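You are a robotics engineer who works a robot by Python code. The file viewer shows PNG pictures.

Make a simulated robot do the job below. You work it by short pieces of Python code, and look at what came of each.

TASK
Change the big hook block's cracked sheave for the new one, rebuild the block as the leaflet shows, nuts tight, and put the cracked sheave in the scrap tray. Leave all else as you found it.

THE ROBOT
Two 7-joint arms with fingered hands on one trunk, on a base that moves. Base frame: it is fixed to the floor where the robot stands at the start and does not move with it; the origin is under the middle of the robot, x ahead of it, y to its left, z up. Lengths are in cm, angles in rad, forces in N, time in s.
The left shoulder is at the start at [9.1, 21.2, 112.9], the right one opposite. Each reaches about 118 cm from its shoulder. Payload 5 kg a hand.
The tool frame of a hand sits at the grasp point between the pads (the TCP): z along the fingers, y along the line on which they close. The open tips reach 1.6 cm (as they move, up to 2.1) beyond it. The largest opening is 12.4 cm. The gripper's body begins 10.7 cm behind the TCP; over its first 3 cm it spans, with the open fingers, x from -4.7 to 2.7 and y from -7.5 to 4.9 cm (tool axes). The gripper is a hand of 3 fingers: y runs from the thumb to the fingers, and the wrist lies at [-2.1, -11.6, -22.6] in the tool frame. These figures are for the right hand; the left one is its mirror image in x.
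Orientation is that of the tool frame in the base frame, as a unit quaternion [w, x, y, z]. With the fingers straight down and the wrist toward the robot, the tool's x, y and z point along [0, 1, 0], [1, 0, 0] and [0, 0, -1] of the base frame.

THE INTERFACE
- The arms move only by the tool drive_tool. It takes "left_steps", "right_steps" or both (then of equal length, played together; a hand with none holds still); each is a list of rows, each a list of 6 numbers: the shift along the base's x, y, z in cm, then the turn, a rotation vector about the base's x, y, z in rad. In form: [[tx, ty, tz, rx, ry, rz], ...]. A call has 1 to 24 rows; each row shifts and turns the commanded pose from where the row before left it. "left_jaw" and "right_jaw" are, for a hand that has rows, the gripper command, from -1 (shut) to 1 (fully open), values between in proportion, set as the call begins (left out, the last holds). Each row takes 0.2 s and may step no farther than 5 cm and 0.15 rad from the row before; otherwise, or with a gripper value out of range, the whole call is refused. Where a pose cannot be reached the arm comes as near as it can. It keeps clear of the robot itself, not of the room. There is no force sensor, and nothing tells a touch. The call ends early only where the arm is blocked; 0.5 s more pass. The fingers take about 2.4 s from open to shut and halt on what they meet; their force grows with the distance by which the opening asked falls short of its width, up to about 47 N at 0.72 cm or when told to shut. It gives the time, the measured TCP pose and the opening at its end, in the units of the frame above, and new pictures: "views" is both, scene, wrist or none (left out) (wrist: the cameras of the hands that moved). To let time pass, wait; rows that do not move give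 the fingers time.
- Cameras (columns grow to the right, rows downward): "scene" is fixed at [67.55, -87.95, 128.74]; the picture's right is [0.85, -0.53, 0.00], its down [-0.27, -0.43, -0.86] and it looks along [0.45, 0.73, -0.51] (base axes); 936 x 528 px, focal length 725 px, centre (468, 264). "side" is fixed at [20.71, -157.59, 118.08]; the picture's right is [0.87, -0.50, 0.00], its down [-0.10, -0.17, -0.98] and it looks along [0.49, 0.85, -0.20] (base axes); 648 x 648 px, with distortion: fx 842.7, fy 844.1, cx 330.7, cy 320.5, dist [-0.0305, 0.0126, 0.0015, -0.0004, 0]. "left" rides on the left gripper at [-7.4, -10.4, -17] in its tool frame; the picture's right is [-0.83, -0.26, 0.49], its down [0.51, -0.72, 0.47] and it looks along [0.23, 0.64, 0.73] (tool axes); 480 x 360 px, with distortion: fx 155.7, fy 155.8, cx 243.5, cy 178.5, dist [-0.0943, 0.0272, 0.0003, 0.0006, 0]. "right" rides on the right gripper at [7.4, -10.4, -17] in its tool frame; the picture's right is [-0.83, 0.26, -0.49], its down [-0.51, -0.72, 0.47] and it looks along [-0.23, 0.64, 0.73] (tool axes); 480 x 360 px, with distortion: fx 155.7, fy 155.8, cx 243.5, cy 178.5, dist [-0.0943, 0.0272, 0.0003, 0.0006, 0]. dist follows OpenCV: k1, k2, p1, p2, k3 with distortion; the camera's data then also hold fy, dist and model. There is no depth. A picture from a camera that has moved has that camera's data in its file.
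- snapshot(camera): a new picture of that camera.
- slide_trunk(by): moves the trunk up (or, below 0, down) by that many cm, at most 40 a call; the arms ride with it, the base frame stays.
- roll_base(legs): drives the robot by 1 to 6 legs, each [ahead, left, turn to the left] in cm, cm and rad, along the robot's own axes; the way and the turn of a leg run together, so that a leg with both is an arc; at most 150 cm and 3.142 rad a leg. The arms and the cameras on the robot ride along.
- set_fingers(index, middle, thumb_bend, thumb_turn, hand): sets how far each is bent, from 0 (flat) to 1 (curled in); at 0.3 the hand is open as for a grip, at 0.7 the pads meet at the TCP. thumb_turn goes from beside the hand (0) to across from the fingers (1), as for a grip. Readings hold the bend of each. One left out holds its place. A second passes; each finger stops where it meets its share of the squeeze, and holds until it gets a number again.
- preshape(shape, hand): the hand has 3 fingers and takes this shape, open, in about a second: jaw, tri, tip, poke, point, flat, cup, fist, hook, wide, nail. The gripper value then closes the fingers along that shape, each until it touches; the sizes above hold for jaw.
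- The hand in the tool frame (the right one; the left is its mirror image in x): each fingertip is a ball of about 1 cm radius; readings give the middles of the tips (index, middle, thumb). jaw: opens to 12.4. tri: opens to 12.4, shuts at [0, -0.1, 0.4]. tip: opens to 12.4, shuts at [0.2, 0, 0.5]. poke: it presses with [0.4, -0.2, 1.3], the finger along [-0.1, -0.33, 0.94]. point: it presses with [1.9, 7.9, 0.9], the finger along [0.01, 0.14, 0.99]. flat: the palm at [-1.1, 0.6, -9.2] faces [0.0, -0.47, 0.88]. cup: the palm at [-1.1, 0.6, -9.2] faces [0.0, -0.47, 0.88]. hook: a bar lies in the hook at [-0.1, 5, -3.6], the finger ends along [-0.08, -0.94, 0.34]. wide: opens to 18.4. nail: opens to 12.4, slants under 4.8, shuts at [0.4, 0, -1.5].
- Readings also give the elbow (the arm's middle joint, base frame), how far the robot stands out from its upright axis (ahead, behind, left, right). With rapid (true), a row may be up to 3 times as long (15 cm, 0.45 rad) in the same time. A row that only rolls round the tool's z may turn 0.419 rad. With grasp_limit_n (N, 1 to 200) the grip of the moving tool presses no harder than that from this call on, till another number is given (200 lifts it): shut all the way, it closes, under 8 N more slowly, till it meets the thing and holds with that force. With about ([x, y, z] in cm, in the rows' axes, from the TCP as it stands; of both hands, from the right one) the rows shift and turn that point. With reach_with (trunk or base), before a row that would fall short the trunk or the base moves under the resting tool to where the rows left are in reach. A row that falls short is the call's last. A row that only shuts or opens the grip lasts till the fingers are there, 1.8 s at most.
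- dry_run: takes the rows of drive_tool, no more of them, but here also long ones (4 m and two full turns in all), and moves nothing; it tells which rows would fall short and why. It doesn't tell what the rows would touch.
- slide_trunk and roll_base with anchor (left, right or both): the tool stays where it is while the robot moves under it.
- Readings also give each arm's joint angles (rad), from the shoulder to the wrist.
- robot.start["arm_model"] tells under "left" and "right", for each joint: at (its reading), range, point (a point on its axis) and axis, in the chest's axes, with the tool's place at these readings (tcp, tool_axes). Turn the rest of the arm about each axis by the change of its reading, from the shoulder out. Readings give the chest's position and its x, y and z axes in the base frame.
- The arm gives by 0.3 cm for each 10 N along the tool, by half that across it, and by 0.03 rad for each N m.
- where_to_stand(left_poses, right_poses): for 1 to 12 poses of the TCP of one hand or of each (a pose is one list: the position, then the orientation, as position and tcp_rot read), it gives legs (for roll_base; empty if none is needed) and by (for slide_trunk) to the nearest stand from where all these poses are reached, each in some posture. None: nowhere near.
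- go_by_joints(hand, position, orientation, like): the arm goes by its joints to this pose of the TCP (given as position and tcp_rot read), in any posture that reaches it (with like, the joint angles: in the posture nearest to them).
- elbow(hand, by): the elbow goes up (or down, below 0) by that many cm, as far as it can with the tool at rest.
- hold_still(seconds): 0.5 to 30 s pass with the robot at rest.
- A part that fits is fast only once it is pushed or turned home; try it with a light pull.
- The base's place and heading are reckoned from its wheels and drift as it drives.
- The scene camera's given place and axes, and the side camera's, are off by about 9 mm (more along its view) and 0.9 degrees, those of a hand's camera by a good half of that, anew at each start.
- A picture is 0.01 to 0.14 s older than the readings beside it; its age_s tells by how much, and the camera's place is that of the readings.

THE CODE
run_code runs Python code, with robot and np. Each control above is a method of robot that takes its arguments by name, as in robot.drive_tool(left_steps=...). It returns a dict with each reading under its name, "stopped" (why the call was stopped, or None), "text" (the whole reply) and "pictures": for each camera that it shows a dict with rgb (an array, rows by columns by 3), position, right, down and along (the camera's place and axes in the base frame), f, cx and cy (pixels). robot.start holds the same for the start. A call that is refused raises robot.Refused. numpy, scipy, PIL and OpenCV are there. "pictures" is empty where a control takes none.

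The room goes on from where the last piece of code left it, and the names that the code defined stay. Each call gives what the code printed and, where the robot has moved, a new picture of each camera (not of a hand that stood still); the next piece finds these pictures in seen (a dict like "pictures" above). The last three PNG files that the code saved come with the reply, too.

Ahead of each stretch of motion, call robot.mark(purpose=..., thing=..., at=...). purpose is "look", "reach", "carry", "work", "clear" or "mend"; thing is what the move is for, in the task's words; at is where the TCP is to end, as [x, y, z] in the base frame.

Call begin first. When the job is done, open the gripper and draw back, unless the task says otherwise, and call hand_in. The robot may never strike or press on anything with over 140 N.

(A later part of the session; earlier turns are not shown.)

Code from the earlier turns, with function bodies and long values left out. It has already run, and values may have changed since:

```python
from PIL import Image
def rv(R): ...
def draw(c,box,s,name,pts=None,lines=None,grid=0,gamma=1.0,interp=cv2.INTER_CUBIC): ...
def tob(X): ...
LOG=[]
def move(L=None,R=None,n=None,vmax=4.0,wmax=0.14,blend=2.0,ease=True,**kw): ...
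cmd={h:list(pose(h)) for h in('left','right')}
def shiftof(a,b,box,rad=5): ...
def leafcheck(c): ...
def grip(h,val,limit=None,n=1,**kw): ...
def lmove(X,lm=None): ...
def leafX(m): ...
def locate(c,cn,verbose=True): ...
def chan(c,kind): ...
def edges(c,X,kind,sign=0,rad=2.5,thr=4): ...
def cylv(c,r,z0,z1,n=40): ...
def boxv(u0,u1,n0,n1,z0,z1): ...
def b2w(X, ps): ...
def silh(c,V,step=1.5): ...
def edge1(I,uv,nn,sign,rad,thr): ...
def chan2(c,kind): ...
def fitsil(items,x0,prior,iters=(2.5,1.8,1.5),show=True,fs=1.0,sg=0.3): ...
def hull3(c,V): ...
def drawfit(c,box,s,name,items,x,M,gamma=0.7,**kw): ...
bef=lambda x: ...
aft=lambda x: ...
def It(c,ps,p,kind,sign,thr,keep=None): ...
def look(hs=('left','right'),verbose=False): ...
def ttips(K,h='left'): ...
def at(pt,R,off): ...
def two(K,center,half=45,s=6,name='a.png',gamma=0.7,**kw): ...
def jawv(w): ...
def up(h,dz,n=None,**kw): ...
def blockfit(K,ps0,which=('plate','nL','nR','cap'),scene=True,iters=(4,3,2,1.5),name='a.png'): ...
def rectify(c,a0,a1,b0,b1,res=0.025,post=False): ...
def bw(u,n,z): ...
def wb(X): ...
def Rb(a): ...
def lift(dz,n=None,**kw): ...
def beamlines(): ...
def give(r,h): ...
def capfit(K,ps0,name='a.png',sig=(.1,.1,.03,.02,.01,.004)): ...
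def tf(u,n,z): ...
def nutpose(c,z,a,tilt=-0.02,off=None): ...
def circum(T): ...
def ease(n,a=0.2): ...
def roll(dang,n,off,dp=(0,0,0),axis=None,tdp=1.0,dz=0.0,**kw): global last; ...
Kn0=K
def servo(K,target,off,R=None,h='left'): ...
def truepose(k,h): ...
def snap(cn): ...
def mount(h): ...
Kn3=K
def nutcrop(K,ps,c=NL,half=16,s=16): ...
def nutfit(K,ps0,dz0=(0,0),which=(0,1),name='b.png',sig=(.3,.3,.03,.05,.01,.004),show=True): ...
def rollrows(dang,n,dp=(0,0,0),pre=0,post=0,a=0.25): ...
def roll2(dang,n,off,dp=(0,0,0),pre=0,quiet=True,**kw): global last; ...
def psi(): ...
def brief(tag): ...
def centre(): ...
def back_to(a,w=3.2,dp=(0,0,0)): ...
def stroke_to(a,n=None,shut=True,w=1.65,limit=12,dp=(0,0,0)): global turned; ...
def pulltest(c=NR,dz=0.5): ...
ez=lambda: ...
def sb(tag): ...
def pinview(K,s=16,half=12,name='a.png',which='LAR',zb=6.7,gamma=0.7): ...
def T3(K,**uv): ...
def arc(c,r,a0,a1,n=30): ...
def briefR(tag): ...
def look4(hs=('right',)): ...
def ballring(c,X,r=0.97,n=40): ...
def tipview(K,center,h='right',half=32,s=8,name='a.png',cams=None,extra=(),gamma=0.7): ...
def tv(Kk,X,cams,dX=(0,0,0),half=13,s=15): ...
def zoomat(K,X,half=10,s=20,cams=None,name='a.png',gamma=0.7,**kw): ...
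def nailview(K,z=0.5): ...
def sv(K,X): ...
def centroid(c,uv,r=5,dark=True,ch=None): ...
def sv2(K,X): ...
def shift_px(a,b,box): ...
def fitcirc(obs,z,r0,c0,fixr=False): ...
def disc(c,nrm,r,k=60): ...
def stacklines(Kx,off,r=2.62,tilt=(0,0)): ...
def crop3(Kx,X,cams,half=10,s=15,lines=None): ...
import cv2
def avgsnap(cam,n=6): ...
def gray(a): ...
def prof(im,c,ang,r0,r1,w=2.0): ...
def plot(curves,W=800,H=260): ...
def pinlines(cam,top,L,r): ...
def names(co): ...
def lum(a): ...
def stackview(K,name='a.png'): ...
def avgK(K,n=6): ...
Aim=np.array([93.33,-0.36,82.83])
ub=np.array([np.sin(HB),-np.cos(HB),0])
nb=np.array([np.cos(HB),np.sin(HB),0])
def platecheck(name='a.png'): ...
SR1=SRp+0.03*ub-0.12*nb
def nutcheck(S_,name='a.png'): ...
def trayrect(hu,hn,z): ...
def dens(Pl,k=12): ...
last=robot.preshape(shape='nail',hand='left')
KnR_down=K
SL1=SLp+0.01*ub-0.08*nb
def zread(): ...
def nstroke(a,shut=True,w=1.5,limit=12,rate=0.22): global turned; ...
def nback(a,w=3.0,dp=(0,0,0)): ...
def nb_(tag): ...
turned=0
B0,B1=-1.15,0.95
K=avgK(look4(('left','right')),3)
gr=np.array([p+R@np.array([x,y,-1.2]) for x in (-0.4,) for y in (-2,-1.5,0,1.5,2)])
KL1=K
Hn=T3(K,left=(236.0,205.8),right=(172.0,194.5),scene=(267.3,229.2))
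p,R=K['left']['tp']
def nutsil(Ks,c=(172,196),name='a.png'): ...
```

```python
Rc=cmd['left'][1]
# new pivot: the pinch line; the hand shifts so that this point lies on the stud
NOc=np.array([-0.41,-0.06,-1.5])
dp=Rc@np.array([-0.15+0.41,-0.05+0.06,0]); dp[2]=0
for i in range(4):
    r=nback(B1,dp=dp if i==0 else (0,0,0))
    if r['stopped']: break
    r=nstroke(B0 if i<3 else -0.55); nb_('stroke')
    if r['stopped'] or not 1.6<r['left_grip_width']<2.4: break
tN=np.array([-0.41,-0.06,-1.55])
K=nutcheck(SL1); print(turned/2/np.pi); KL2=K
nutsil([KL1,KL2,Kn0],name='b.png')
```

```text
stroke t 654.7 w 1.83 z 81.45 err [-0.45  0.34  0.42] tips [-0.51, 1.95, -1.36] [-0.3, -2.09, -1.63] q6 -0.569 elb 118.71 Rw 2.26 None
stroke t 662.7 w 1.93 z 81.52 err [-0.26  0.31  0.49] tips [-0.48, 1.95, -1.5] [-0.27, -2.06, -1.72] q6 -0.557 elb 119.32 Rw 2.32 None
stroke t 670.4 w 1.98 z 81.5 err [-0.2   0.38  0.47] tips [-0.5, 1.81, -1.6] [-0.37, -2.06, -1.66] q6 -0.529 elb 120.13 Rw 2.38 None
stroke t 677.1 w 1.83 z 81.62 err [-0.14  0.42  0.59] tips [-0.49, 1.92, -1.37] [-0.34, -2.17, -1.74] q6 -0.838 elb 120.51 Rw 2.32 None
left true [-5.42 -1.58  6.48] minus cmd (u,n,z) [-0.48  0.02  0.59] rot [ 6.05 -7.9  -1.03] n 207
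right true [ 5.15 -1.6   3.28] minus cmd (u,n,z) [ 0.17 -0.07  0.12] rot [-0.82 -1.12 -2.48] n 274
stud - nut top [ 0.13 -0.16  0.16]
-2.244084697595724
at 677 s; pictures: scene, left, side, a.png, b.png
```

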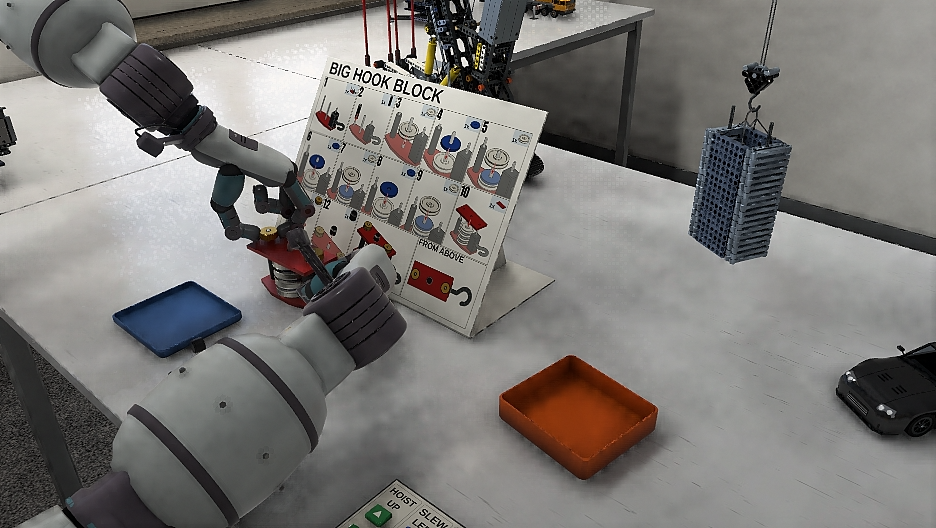

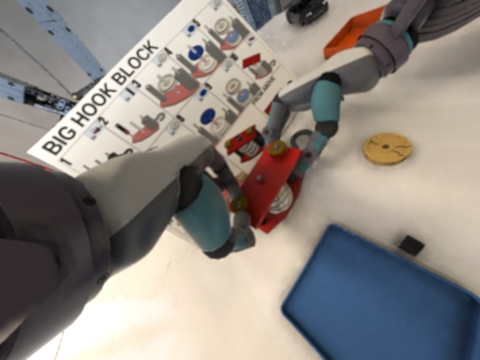

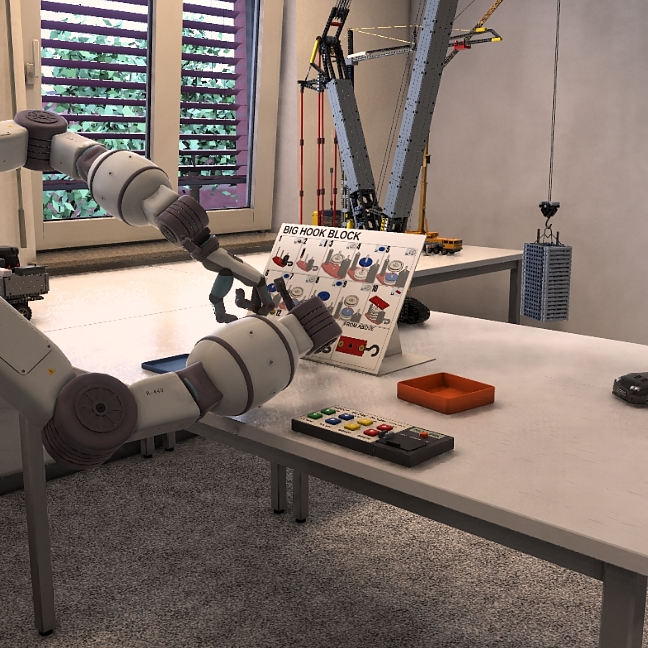

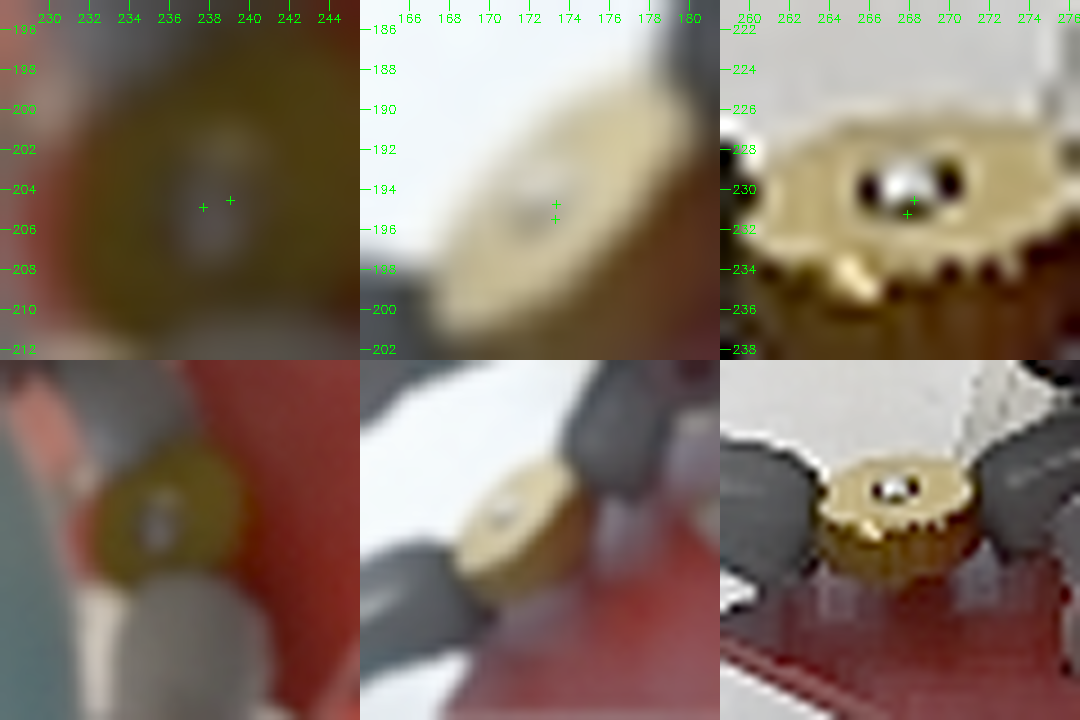

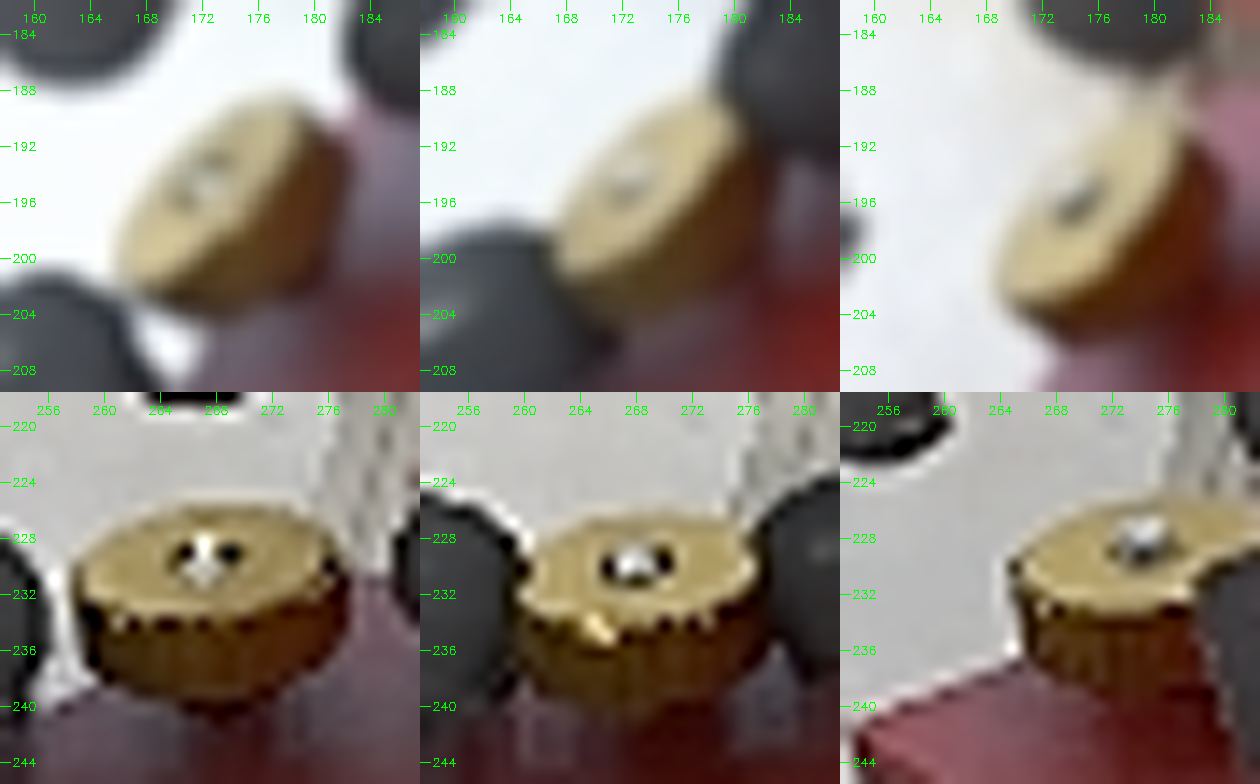

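```python
def track(im0,im1,c,h=7):
    a=lum(im0).astype(np.float32); b=lum(im1).astype(np.float32); s=8
    A=cv2.resize(a[c[1]-h:c[1]+h+1,c[0]-h:c[0]+h+1],None,fx=s,fy=s,interpolation=cv2.INTER_CUBIC)
    Bq=cv2.resize(b[c[1]-h-5:c[1]+h+6,c[0]-h-5:c[0]+h+6],None,fx=s,fy=s,interpolation=cv2.INTER_CUBIC)
    m=cv2.matchTemplate(Bq,A,cv2.TM_CCOEFF_NORMED); _,v,_,l=cv2.minMaxLoc(m); return np.round(np.array(l)/s-5,2),round(v,2)
import io,contextlib
def twist(tag):
    with contextlib.redirect_stdout(io.StringIO()): K=look4(('left','right'))
    rl=1000*rv(K['left']['tp'][1]@cmd['left'][1].T); rr=1000*rv(K['right']['tp'][1]@cmd['right'][1].T)
    r=last
    print(tag,'turns',round(turned/2/np.pi,2),'w',r['left_grip_width'],'z',r['left_position'][2],'tips',r['left_fingertips'][0],r['left_fingertips'][2],'| Lrot',np.round(rl),'Rrot',np.round(rr,1),'Rpos',np.round(tob(K['right']['tp'][0])-tob(cmd['right'][0]),2),
      '| base L corner (scene)',track(KL1['scene']['rgb'],K['scene']['rgb'],(262,280),5),'plate corner (right)',track(KL1['right']['rgb'],K['right']['rgb'],(170,216),5))
    return K
r=nstroke(B0,shut=False); Kq=twist('stroke')
for i in range(4):
    r=nback(B1)
    if r['stopped']: break
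    r=nstroke(B0); Kq=twist('stroke')
    if r['stopped'] or not 1.6<r['left_grip_width']<2.4: break
nutsil([KL2,Kq,Kn0],name='b.png')
```

```text
stroke turns -2.34 w 1.78 z 81.57 tips [-0.49, 1.92, -1.37] [-0.34, -2.17, -1.74] | Lrot [-1. -6.  3.] Rrot [-0.2 -0.9 -2.3] Rpos [ 0.1  -0.06  0.11] | base L corner (scene) (array([ 0.38, -0.12]), 0.97) plate corner (right) (array([ 5.  , -0.25]), 0.91)
stroke turns -2.67 w 1.96 z 81.5 tips [-0.51, 1.76, -1.52] [-0.31, -2.28, -1.75] | Lrot [ 1. -7.  4.] Rrot [ 2.4 -2.  -2.7] Rpos [ 0.14 -0.07  0.08] | base L corner (scene) (array([ 1.25, -0.75]), 0.97) plate corner (right) (array([ 5.  , -1.12]), 0.91)
stroke turns -3.01 w 1.93 z 81.57 tips [-0.56, 1.89, -1.44] [-0.3, -2.26, -1.68] | Lrot [ 2. -4.  8.] Rrot [ 1.1 -2.8 -3.1] Rpos [ 0.14 -0.05  0.08] | base L corner (scene) (array([ 1.12, -0.88]), 0.97) plate corner (right) (array([ 5.  , -1.25]), 0.91)
stroke turns -3.34 w 1.6 z 81.89 tips [-0.58, 1.75, -1.41] [-0.34, -2.12, -1.68] | Lrot [-1. -9.  2.] Rrot [ 0.8 -5.3 -3.2] Rpos [0.11 0.01 0.34] | base L corner (scene) (array([ 0.12, -0.25]), 0.98) plate corner (right) (array([ 5., -1.]), 0.91)
at 702 s; pictures: scene, left, side, b.png
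```

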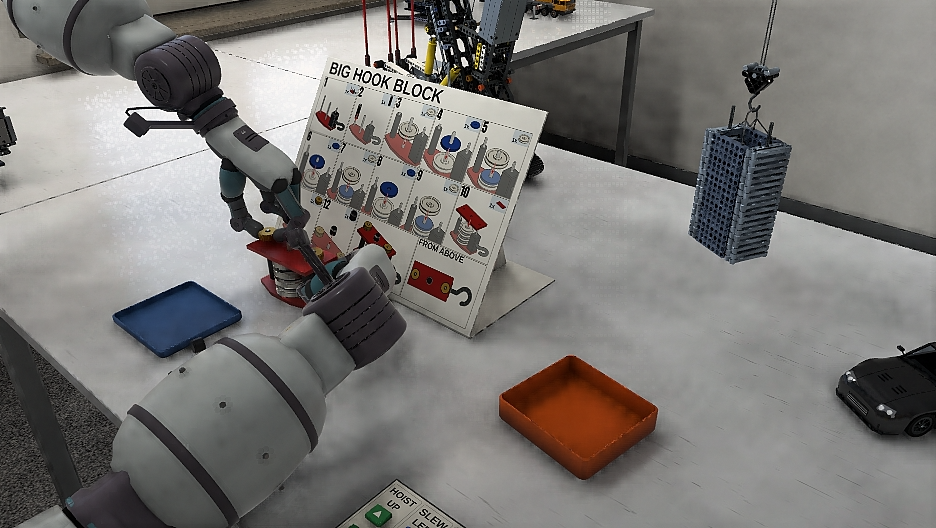

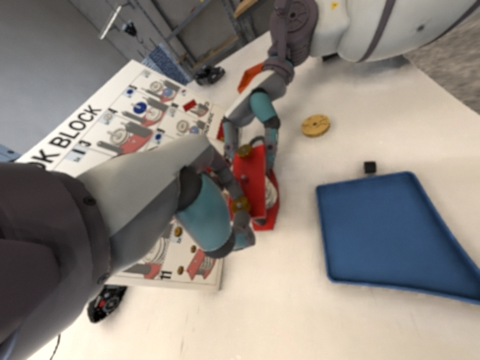

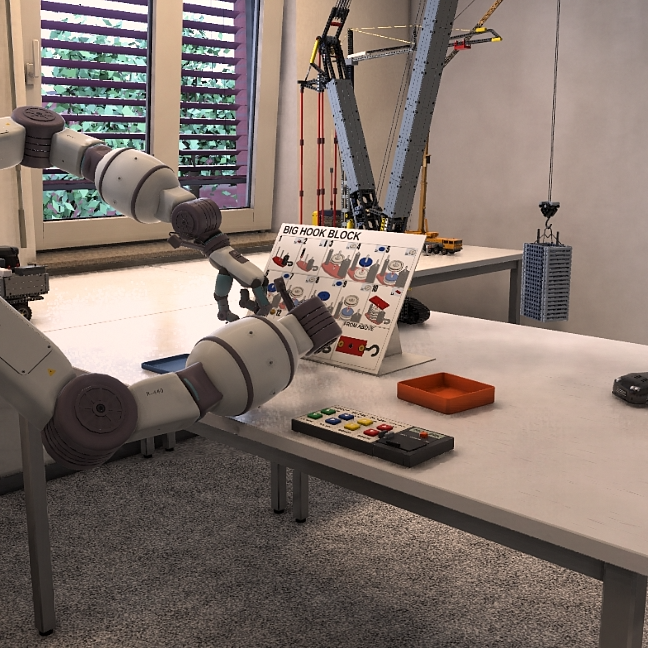

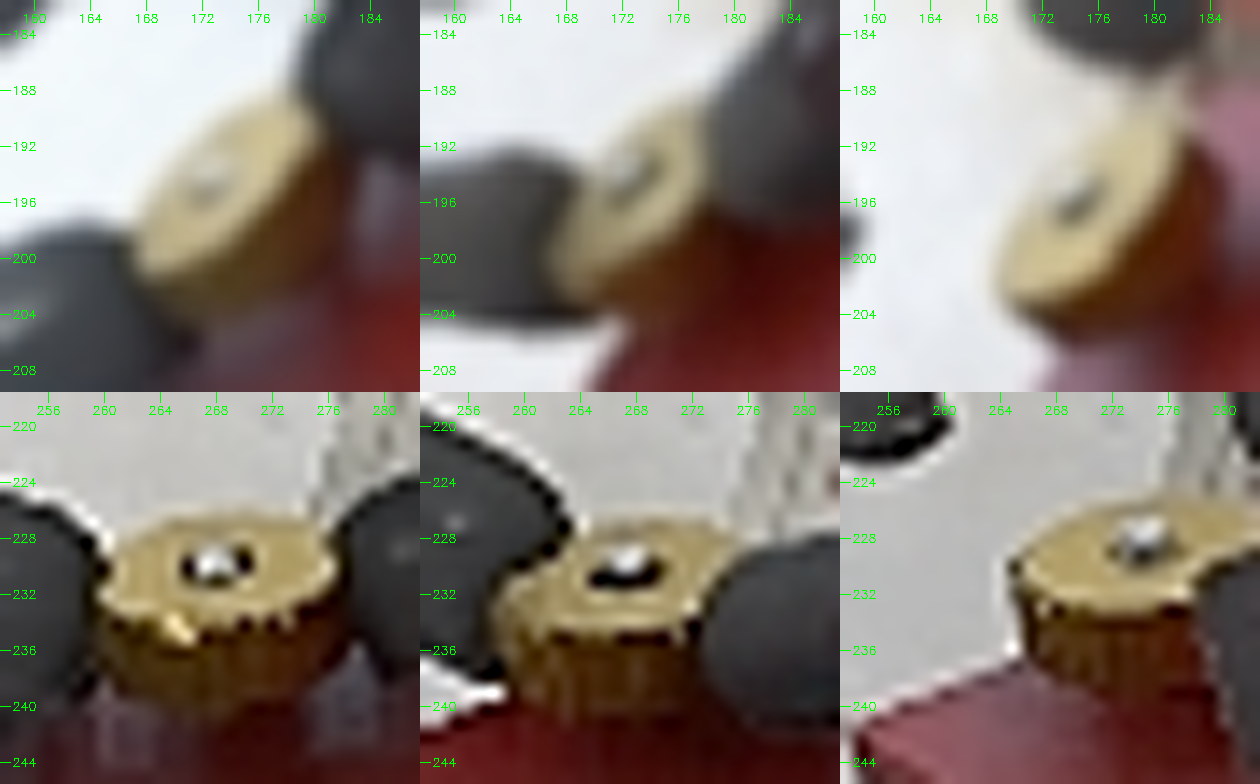

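```python
print([k for k in last.keys()])
for r,c in LOG[-12:]:
    print(r['t'],'L',r['left_position'][2],'R',r['right_position'],'Lw',r['left_grip_width'],'Rw',r['right_grip_width'],[r[k] for k in r if 'chest' in k and 'pos' in k],r['left_elbow'],r['left_joint angles'])
print(last['text'])
K=avgK(look4(('left','right')),3); nb_('now')
Image.fromarray(np.vstack([two({k:Kx[k] for k in('left','right','scene')},Aim-[0,0,3.5],half=50,s=5,name=None,gamma=0.6) for Kx in (KL2,K)])).save('b.png')
```

```text
['stopped', 'text', 't', 'left_position', 'left_tcp_rot', 'left_grip_width', 'left_shape', 'left_bend', 'left_fingertips', 'left_joint angles', 'left_elbow', 'right_position', 'right_tcp_rot', 'right_grip_width', 'right_shape', 'right_bend', 'right_fingertips', 'right_joint angles', 'right_elbow', "left joints allow a turn about the tool's z of", 'trunk travel left (down, up)', 'robot x, y, heading', 'stands out', 'chest position', 'chest axes', 'pictures']
675.3 L 81.56 R [95.02, -5.64, 78.42] Lw 1.94 Rw 2.37 [[17.41, 0.01, 114.48]] [65.85, 30.87, 117.73] [2.29, 0.272, -1.955, 1.491, 1.304, -1.74, 2.438]
677.1 L 81.62 R [95.04, -5.64, 78.35] Lw 1.83 Rw 2.32 [[17.45, 0.0, 114.42]] [60.33, 44.81, 120.51] [2.381, 0.581, -2.063, 1.773, 1.004, -0.838, 1.236]
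678.4 L 81.57 R [95.03, -5.58, 78.34] Lw 1.78 Rw 2.32 [[17.44, 0.09, 114.45]] [59.54, 45.83, 120.72] [2.386, 0.607, -2.096, 1.646, 1.614, -0.517, 0.178]
681.9 L 81.46 R [95.03, -5.62, 78.34] Lw 3.13 Rw 2.39 [[17.3, 0.13, 114.69]] [65.7, 30.81, 118.29] [2.285, 0.272, -1.958, 1.487, 1.306, -1.733, 2.442]
683.2 L 81.48 R [95.03, -5.62, 78.35] Lw 2.06 Rw 2.39 [[17.28, 0.13, 114.69]] [65.61, 30.76, 118.27] [2.286, 0.271, -1.958, 1.487, 1.306, -1.735, 2.44]
685.8 L 81.5 R [94.93, -5.65, 78.36] Lw 1.96 Rw 2.4 [[17.43, -0.01, 114.45]] [59.63, 45.32, 121.76] [2.417, 0.588, -2.147, 1.646, 1.644, -0.482, 0.176]
689.4 L 81.53 R [94.93, -5.68, 78.36] Lw 3.09 Rw 2.41 [[17.42, 0.07, 114.61]] [65.73, 30.74, 117.67] [2.276, 0.272, -1.943, 1.485, 1.29, -1.747, 2.436]
690.7 L 81.48 R [94.94, -5.67, 78.37] Lw 2.1 Rw 2.4 [[17.43, 0.07, 114.61]] [65.73, 30.74, 117.67] [2.276, 0.272, -1.943, 1.484, 1.292, -1.747, 2.435]
693.8 L 81.57 R [94.94, -5.64, 78.37] Lw 1.93 Rw 2.4 [[17.35, -0.08, 114.75]] [59.66, 45.78, 120.78] [2.382, 0.602, -2.1, 1.646, 1.606, -0.513, 0.192]
697.5 L 81.69 R [94.99, -5.69, 78.45] Lw 2.98 Rw 2.42 [[17.46, 0.05, 114.34]] [65.65, 30.25, 119.4] [2.323, 0.258, -2.004, 1.489, 1.344, -1.71, 2.447]
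699.4 L 81.66 R [94.96, -5.66, 78.45] Lw 1.93 Rw 2.42 [[17.43, 0.04, 114.34]] [65.82, 30.63, 119.2] [2.321, 0.257, -2.002, 1.485, 1.342, -1.71, 2.447]
701.8 L 81.89 R [95.14, -5.53, 78.54] Lw 1.6 Rw 2.33 [[17.31, -0.03, 114.65]] [59.34, 46.01, 121.45] [2.398, 0.599, -2.121, 1.646, 1.625, -0.492, 0.178]
t: 701.8
left_position: [92.19, 4.15, 81.89]
left_tcp_rot: [0.006, 0.939, 0.345, 0.007]
left_grip_width: 1.6
left_shape: nail
left_bend: [0.73, 1.0, 0.5, 1.0]
left_fingertips: [[-0.58, 1.75, -1.41], [1.22, -0.22, -7.07], [-0.34, -2.12, -1.68]]
left_joint angles: [2.398, 0.599, -2.121, 1.646, 1.625, -0.492, 0.178]
left_elbow: [59.34, 46.01, 121.45]
right_position: [95.14, -5.53, 78.54]
right_tcp_rot: [-0.406, 0.504, 0.704, 0.293]
right_grip_width: 2.33
right_shape: jaw
right_bend: [0.63, 0.62, 0.62, 1.0]
right_fingertips: [[0.89, 2.1, 0.57], [-1.62, 2.19, 0.51], [-0.03, -2.18, 0.3]]
right_joint angles: [1.239, 0.429, -0.443, 1.346, -1.592, 1.075, -2.93]
right_elbow: [48.05, -39.62, 80.68]
left joints allow a turn about the tool's z of: [2.967, 0.0]
trunk travel left (down, up): [-32.4, 24.0]
robot x, y, heading: [9.94, 0.27, 0.001]
stands out: [93.4, 28.9, 55.1, 48.6]
chest position: [17.31, -0.03, 114.65]
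chest axes: [[0.8321, 0.0001, -0.5546], [0.0, 1.0, 0.0002], [0.5546, -0.0002, 0.8321]]
left true [-5.13 -1.44  6.72] minus cmd (u,n,z) [-0.41  0.03  0.84] rot [-0.98 -9.06  1.63] n 101
right true [ 5.09 -1.52  3.5 ] minus cmd (u,n,z) [0.11 0.01 0.34] rot [ 0.83 -5.35 -3.15] n 276
now t 701.8 w 1.6 z 81.89 err [-0.13  0.34  0.86] tips [-0.58, 1.75, -1.41] [-0.34, -2.12, -1.68] q6 -0.492 elb 121.45 Rw 2.33 None
at 702 s; pictures: b.png
```

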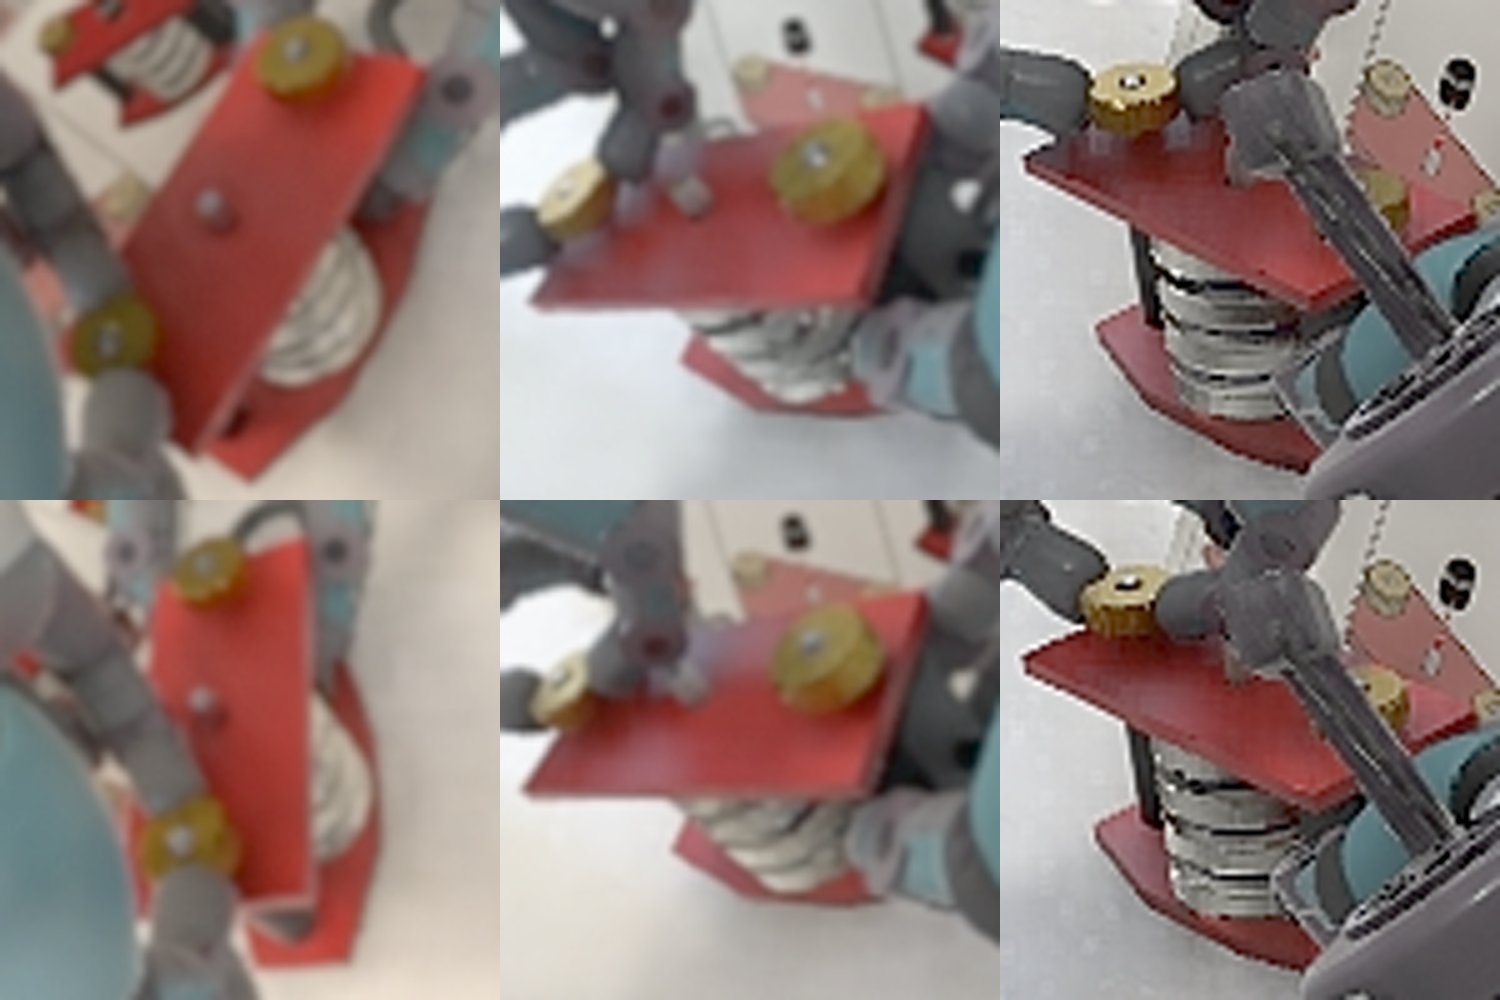

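```python
robot.mark(purpose='work',thing='second nut (tighten)',at=[float(v) for v in cmd['left'][0]-[0,0,0.4]])
def tstroke(a1,a0,zt=81.38,L=26,dp=(0,0,0),rate=0.16,back=True):
    if back:
        r=nback(a1,dp=np.array(dp)+[0,0,np.clip(81.62-zread(),-0.3,0.3)])
        if r['stopped']: return None
    dz=zt-zread()
    move(L=[(cmd['left'][0]+[0,0,dz],cmd['left'][1])],n=3,lj=jawv(1.35),grasp_limit_n=L,quiet=True)
    if last['left_grip_width']>2.15: grip('left',jawv(1.35),limit=L,quiet=True)
    K0=twist('  gripped')
    r=nstroke(a0,shut=False,rate=rate); K1=twist('  turned ')
    return K0,K1
def twist(tag):
    with contextlib.redirect_stdout(io.StringIO()): K=look4(('left','right'))
    rl=1000*rv(K['left']['tp'][1]@cmd['left'][1].T); rr=1000*rv(K['right']['tp'][1]@cmd['right'][1].T)
    r=last
    print(tag,'turns',round(turned/2/np.pi,2),'w',r['left_grip_width'],'z',r['left_position'][2],'tips',r['left_fingertips'][0],r['left_fingertips'][2],'| Lrot',np.round(rl),'Rrot',np.round(rr,1),'Rpos',np.round(tob(K['right']['tp'][0])-tob(cmd['right'][0]),2),
      '| base corner',track(KL1['scene']['rgb'],K['scene']['rgb'],(262,280),5)[0],'plate corner',track(KL1['scene']['rgb'],K['scene']['rgb'],(250,248),5)[0],r['stopped'])
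    return K
Ka,Kb=tstroke(0.85,-0.75)
Image.fromarray(np.vstack([two({k:Kx[k] for k in('left','right','scene')},SL1-[0,0,0.5],half=24,s=10,name=None,gamma=0.6) for Kx in (Ka,Kb)])).save('a.png')
```

```text
gripped turns -3.34 w 1.91 z 81.31 tips [-0.59, 1.8, -1.49] [-0.24, -2.12, -1.64] | Lrot [ 0.  2. 10.] Rrot [ 0.9 -2.3 -4.1] Rpos [ 0.14 -0.06  0.1 ] | base corner [ 1.   -0.75] plate corner [ 0.88 -0.5 ] None
  turned  turns -3.6 w 1.86 z 81.48 tips [-0.48, 1.82, -1.53] [-0.33, -2.02, -1.73] | Lrot [ 7. -6.  7.] Rrot [ 1.2 -2.3 -3.6] Rpos [ 0.11 -0.04  0.1 ] | base corner [ 1. -1.] plate corner [ 1.12 -1.  ] None
at 710 s; pictures: scene, left, side, a.png
```

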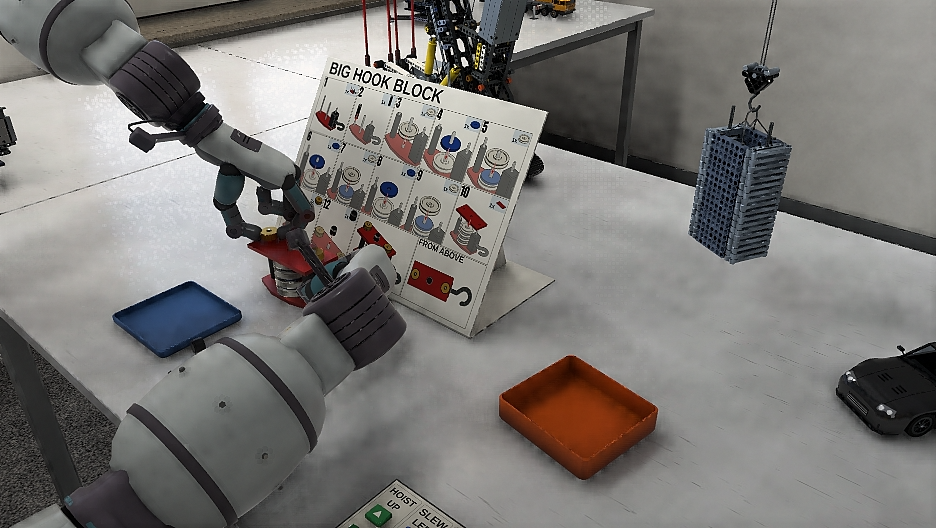

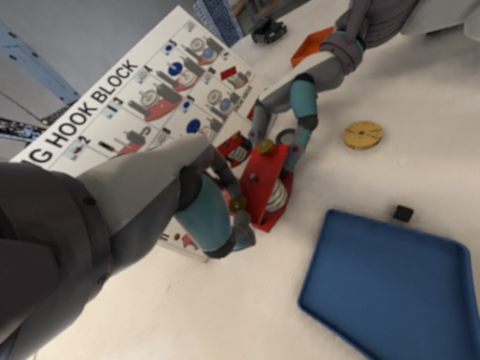

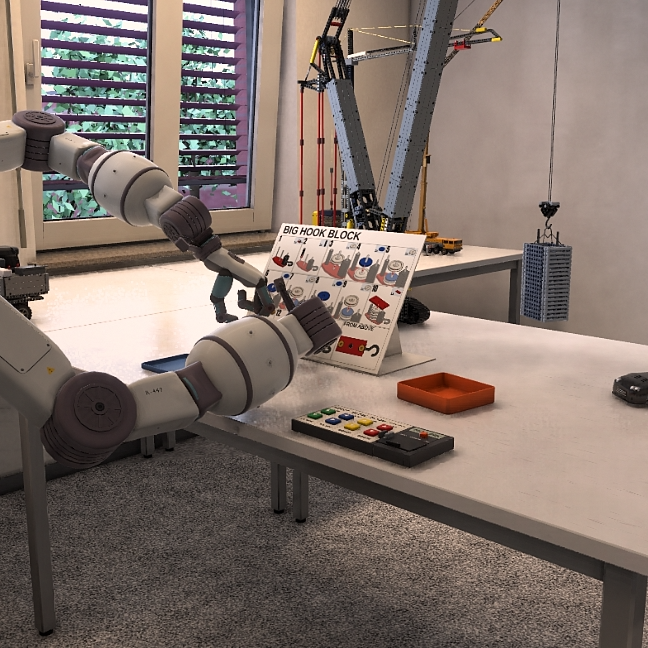

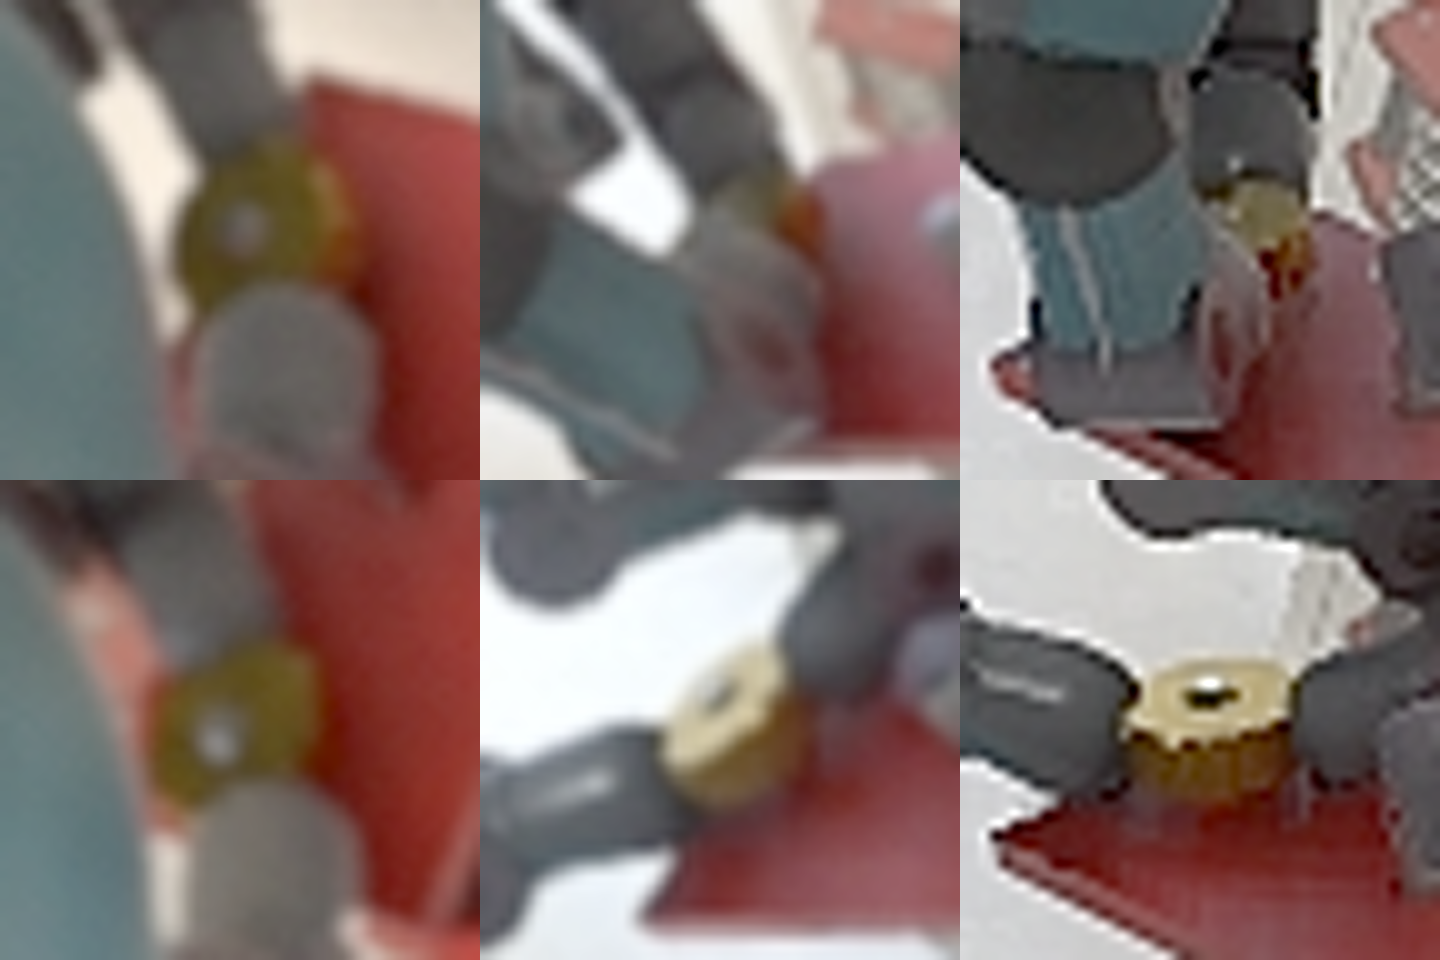

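```python
r=nstroke(-1.1,shut=False,rate=0.12); Kb=twist('  turned ')
for i in range(2):
    out=tstroke(0.9,-1.1)
    if out is None: break
    Ka,Kb=out
    rr=1000*rv(Kb['right']['tp'][1]@cmd['right'][1].T)
    if rr[2]<-7 or not 1.65<last['left_grip_width']<2.3: break
Image.fromarray(np.vstack([two({k:Kx[k] for k in('left','right','scene')},SL1-[0,0,0.5],half=24,s=10,name=None,gamma=0.6) for Kx in (Ka,Kb)])).save('a.png')
nutsil([KL2,Kq,Kb,Kn0],name='b.png')
```

```text
turned  turns -3.65 w 1.45 z 81.55 tips [-0.45, 1.65, -1.32] [-0.32, -2.0, -1.52] | Lrot [ -0. -11.   8.] Rrot [ 2. -2. -3.] Rpos [ 0.16 -0.08  0.04] | base corner [ 1.12 -0.5 ] plate corner [ 1.25 -0.38] None
  gripped turns -3.65 w 2.02 z 81.42 tips [-0.44, 1.86, -1.49] [-0.27, -2.06, -1.65] | Lrot [-0. -1.  8.] Rrot [ 1.  -3.  -3.1] Rpos [ 0.16 -0.07  0.11] | base corner [ 0.88 -0.38] plate corner [ 1.   -0.25] None
  turned  turns -3.97 w 1.96 z 81.36 tips [-0.55, 1.75, -1.47] [-0.27, -2.06, -1.65] | Lrot [ 0. -9. 11.] Rrot [ 0.9 -3.4 -3. ] Rpos [ 0.12 -0.07  0.1 ] | base corner [ 0.88 -0.5 ] plate corner [ 0.62 -0.25] None
  gripped turns -3.97 w 1.99 z 81.56 tips [-0.66, 1.83, -1.48] [-0.28, -2.12, -1.66] | Lrot [-1.  2.  8.] Rrot [ 2.7 -2.9 -5.4] Rpos [ 0.14 -0.09  0.07] | base corner [ 1.88 -0.75] plate corner [ 1.75 -0.62] None
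  turned  turns -4.29 w 0.02 z 81.43 tips [-0.61, 0.58, -1.71] [-0.36, -0.92, -1.85] | Lrot [ 1. -3.  5.] Rrot [ -1.1   0.1 -11.8] Rpos [ 0.06 -0.    0.06] | base corner [ 5. -5.] plate corner [-0.12  0.38] None
at 729 s; pictures: scene, left, side, a.png, b.png
```

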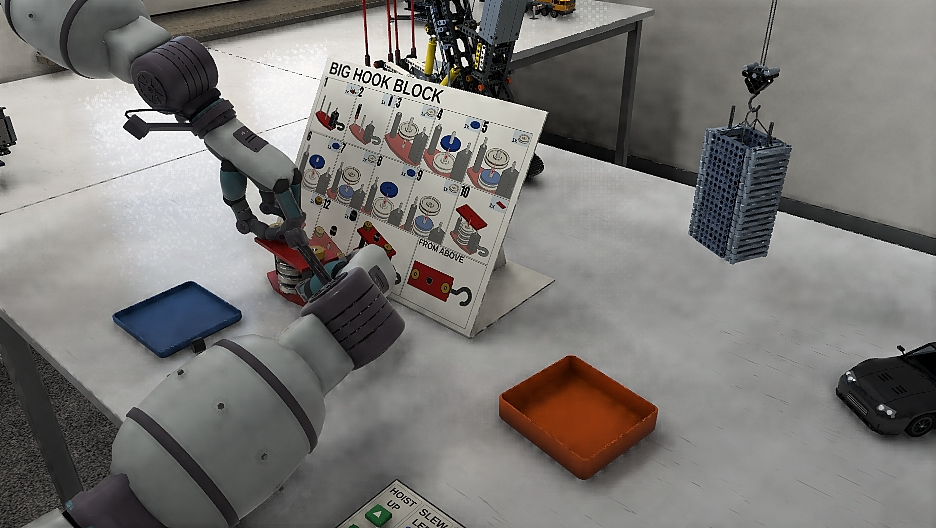

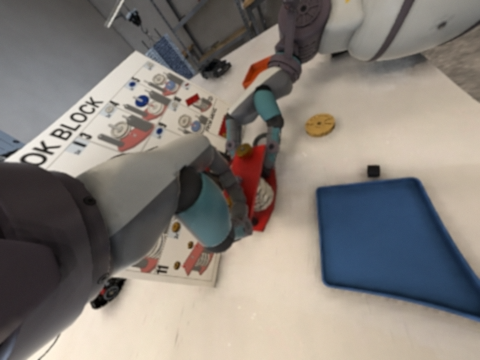

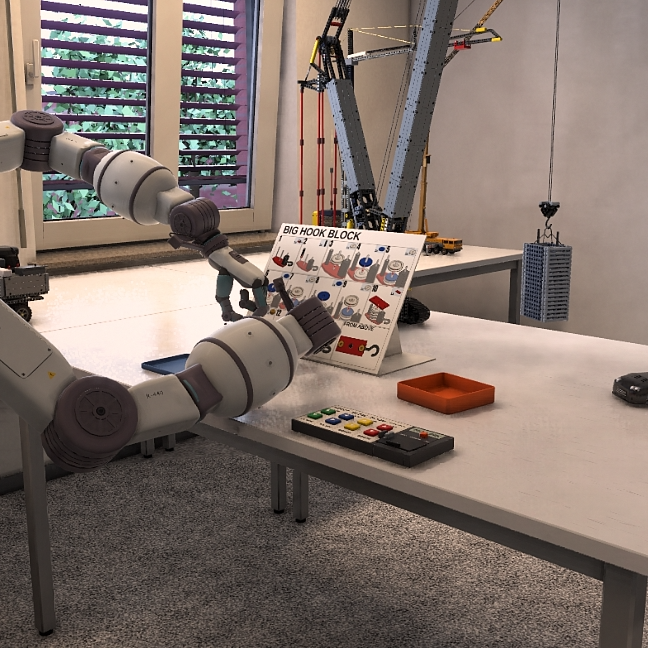

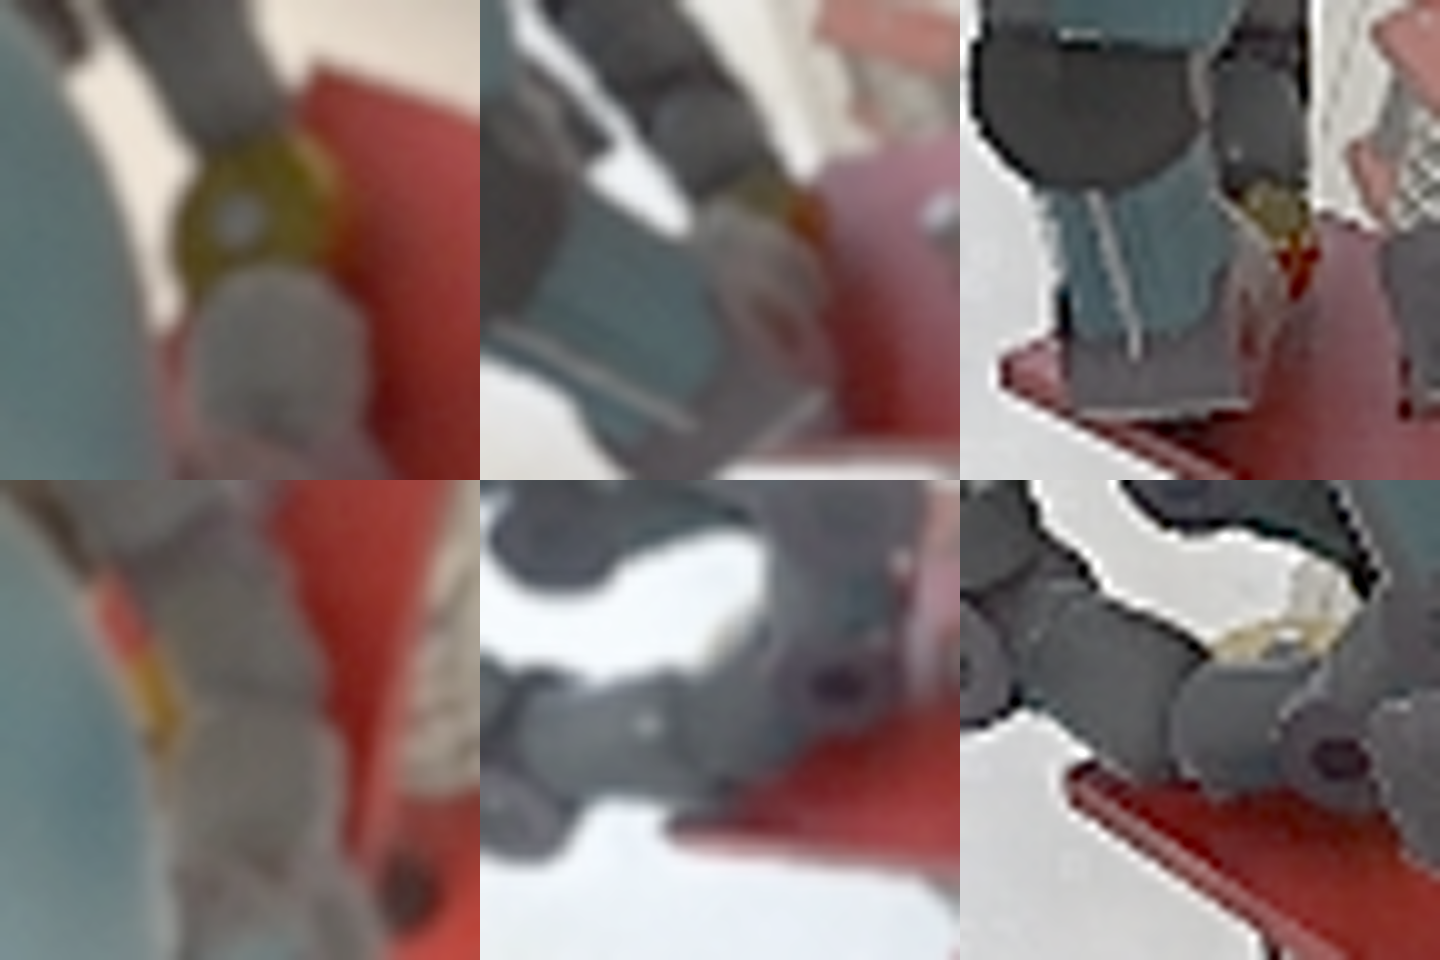

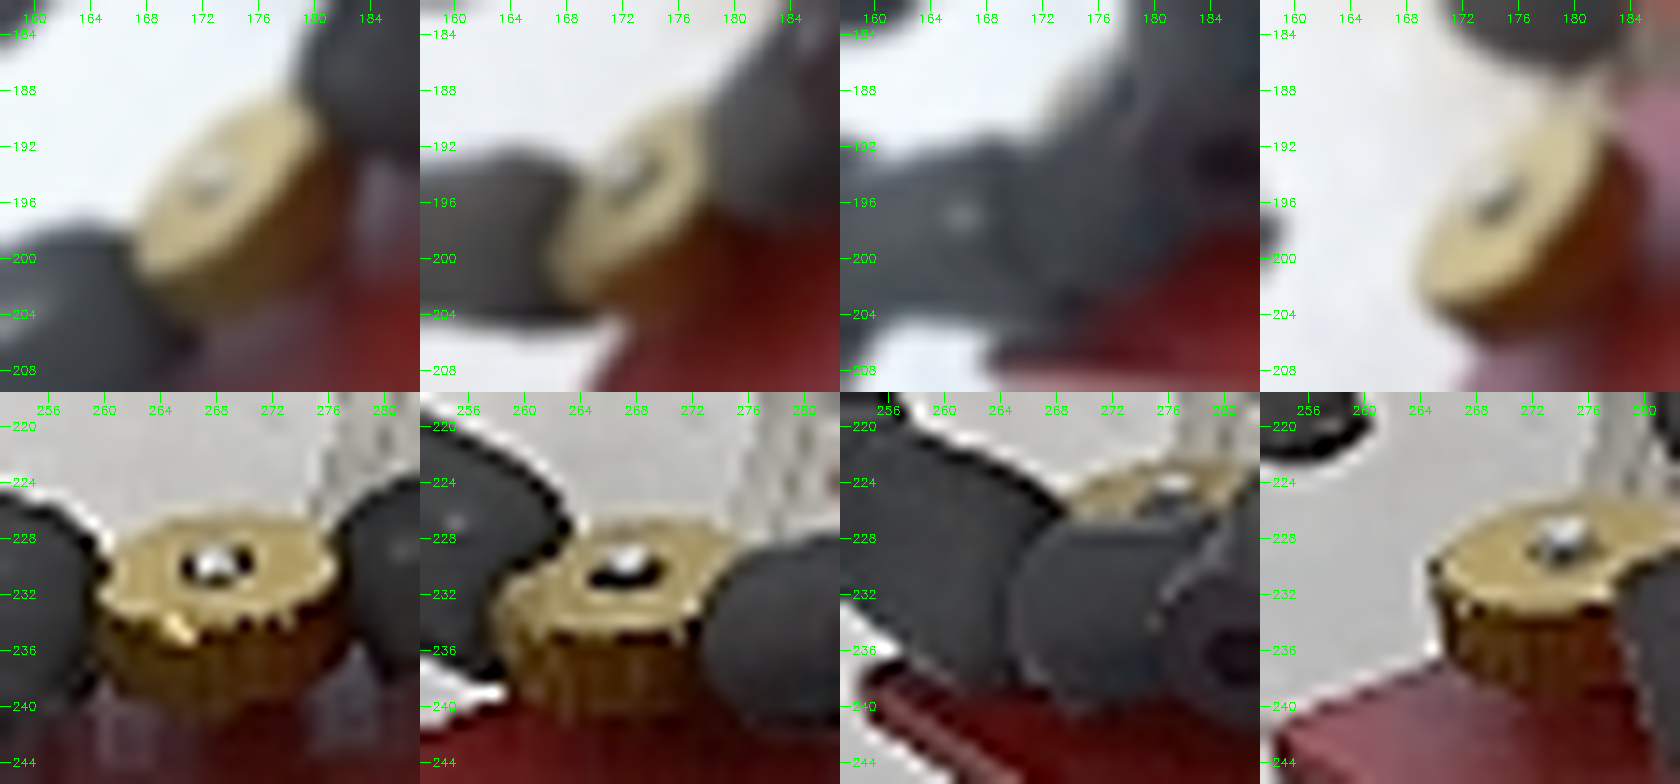

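```python
K=avgK(look4(('left','right')),3); Kslip=K
Image.fromarray(np.vstack([two({k:Kx[k] for k in('left','right','scene')},Aim-[0,0,3.5],half=60,s=4,name=None,gamma=0.6) for Kx in (Ka,K)])).save('b.png')
print(last['right_fingertips'],last['right_grip_width'],last['left_fingertips'])
```

```text
left true [-5.16 -1.6   6.36] minus cmd (u,n,z) [-0.42 -0.12  0.6 ] rot [ 1.19 -2.62  4.84] n 110
right true [ 5.04 -1.52  3.22] minus cmd (u,n,z) [ 0.06 -0.    0.06] rot [ -1.13   0.07 -11.81] n 280
[[0.86, 2.19, 0.49], [-1.58, 1.99, 0.32], [0.5, -2.32, 0.32]] 2.38 [[-0.61, 0.58, -1.71], [1.24, -0.3, -7.13], [-0.36, -0.92, -1.85]]
at 729 s; pictures: b.png
```

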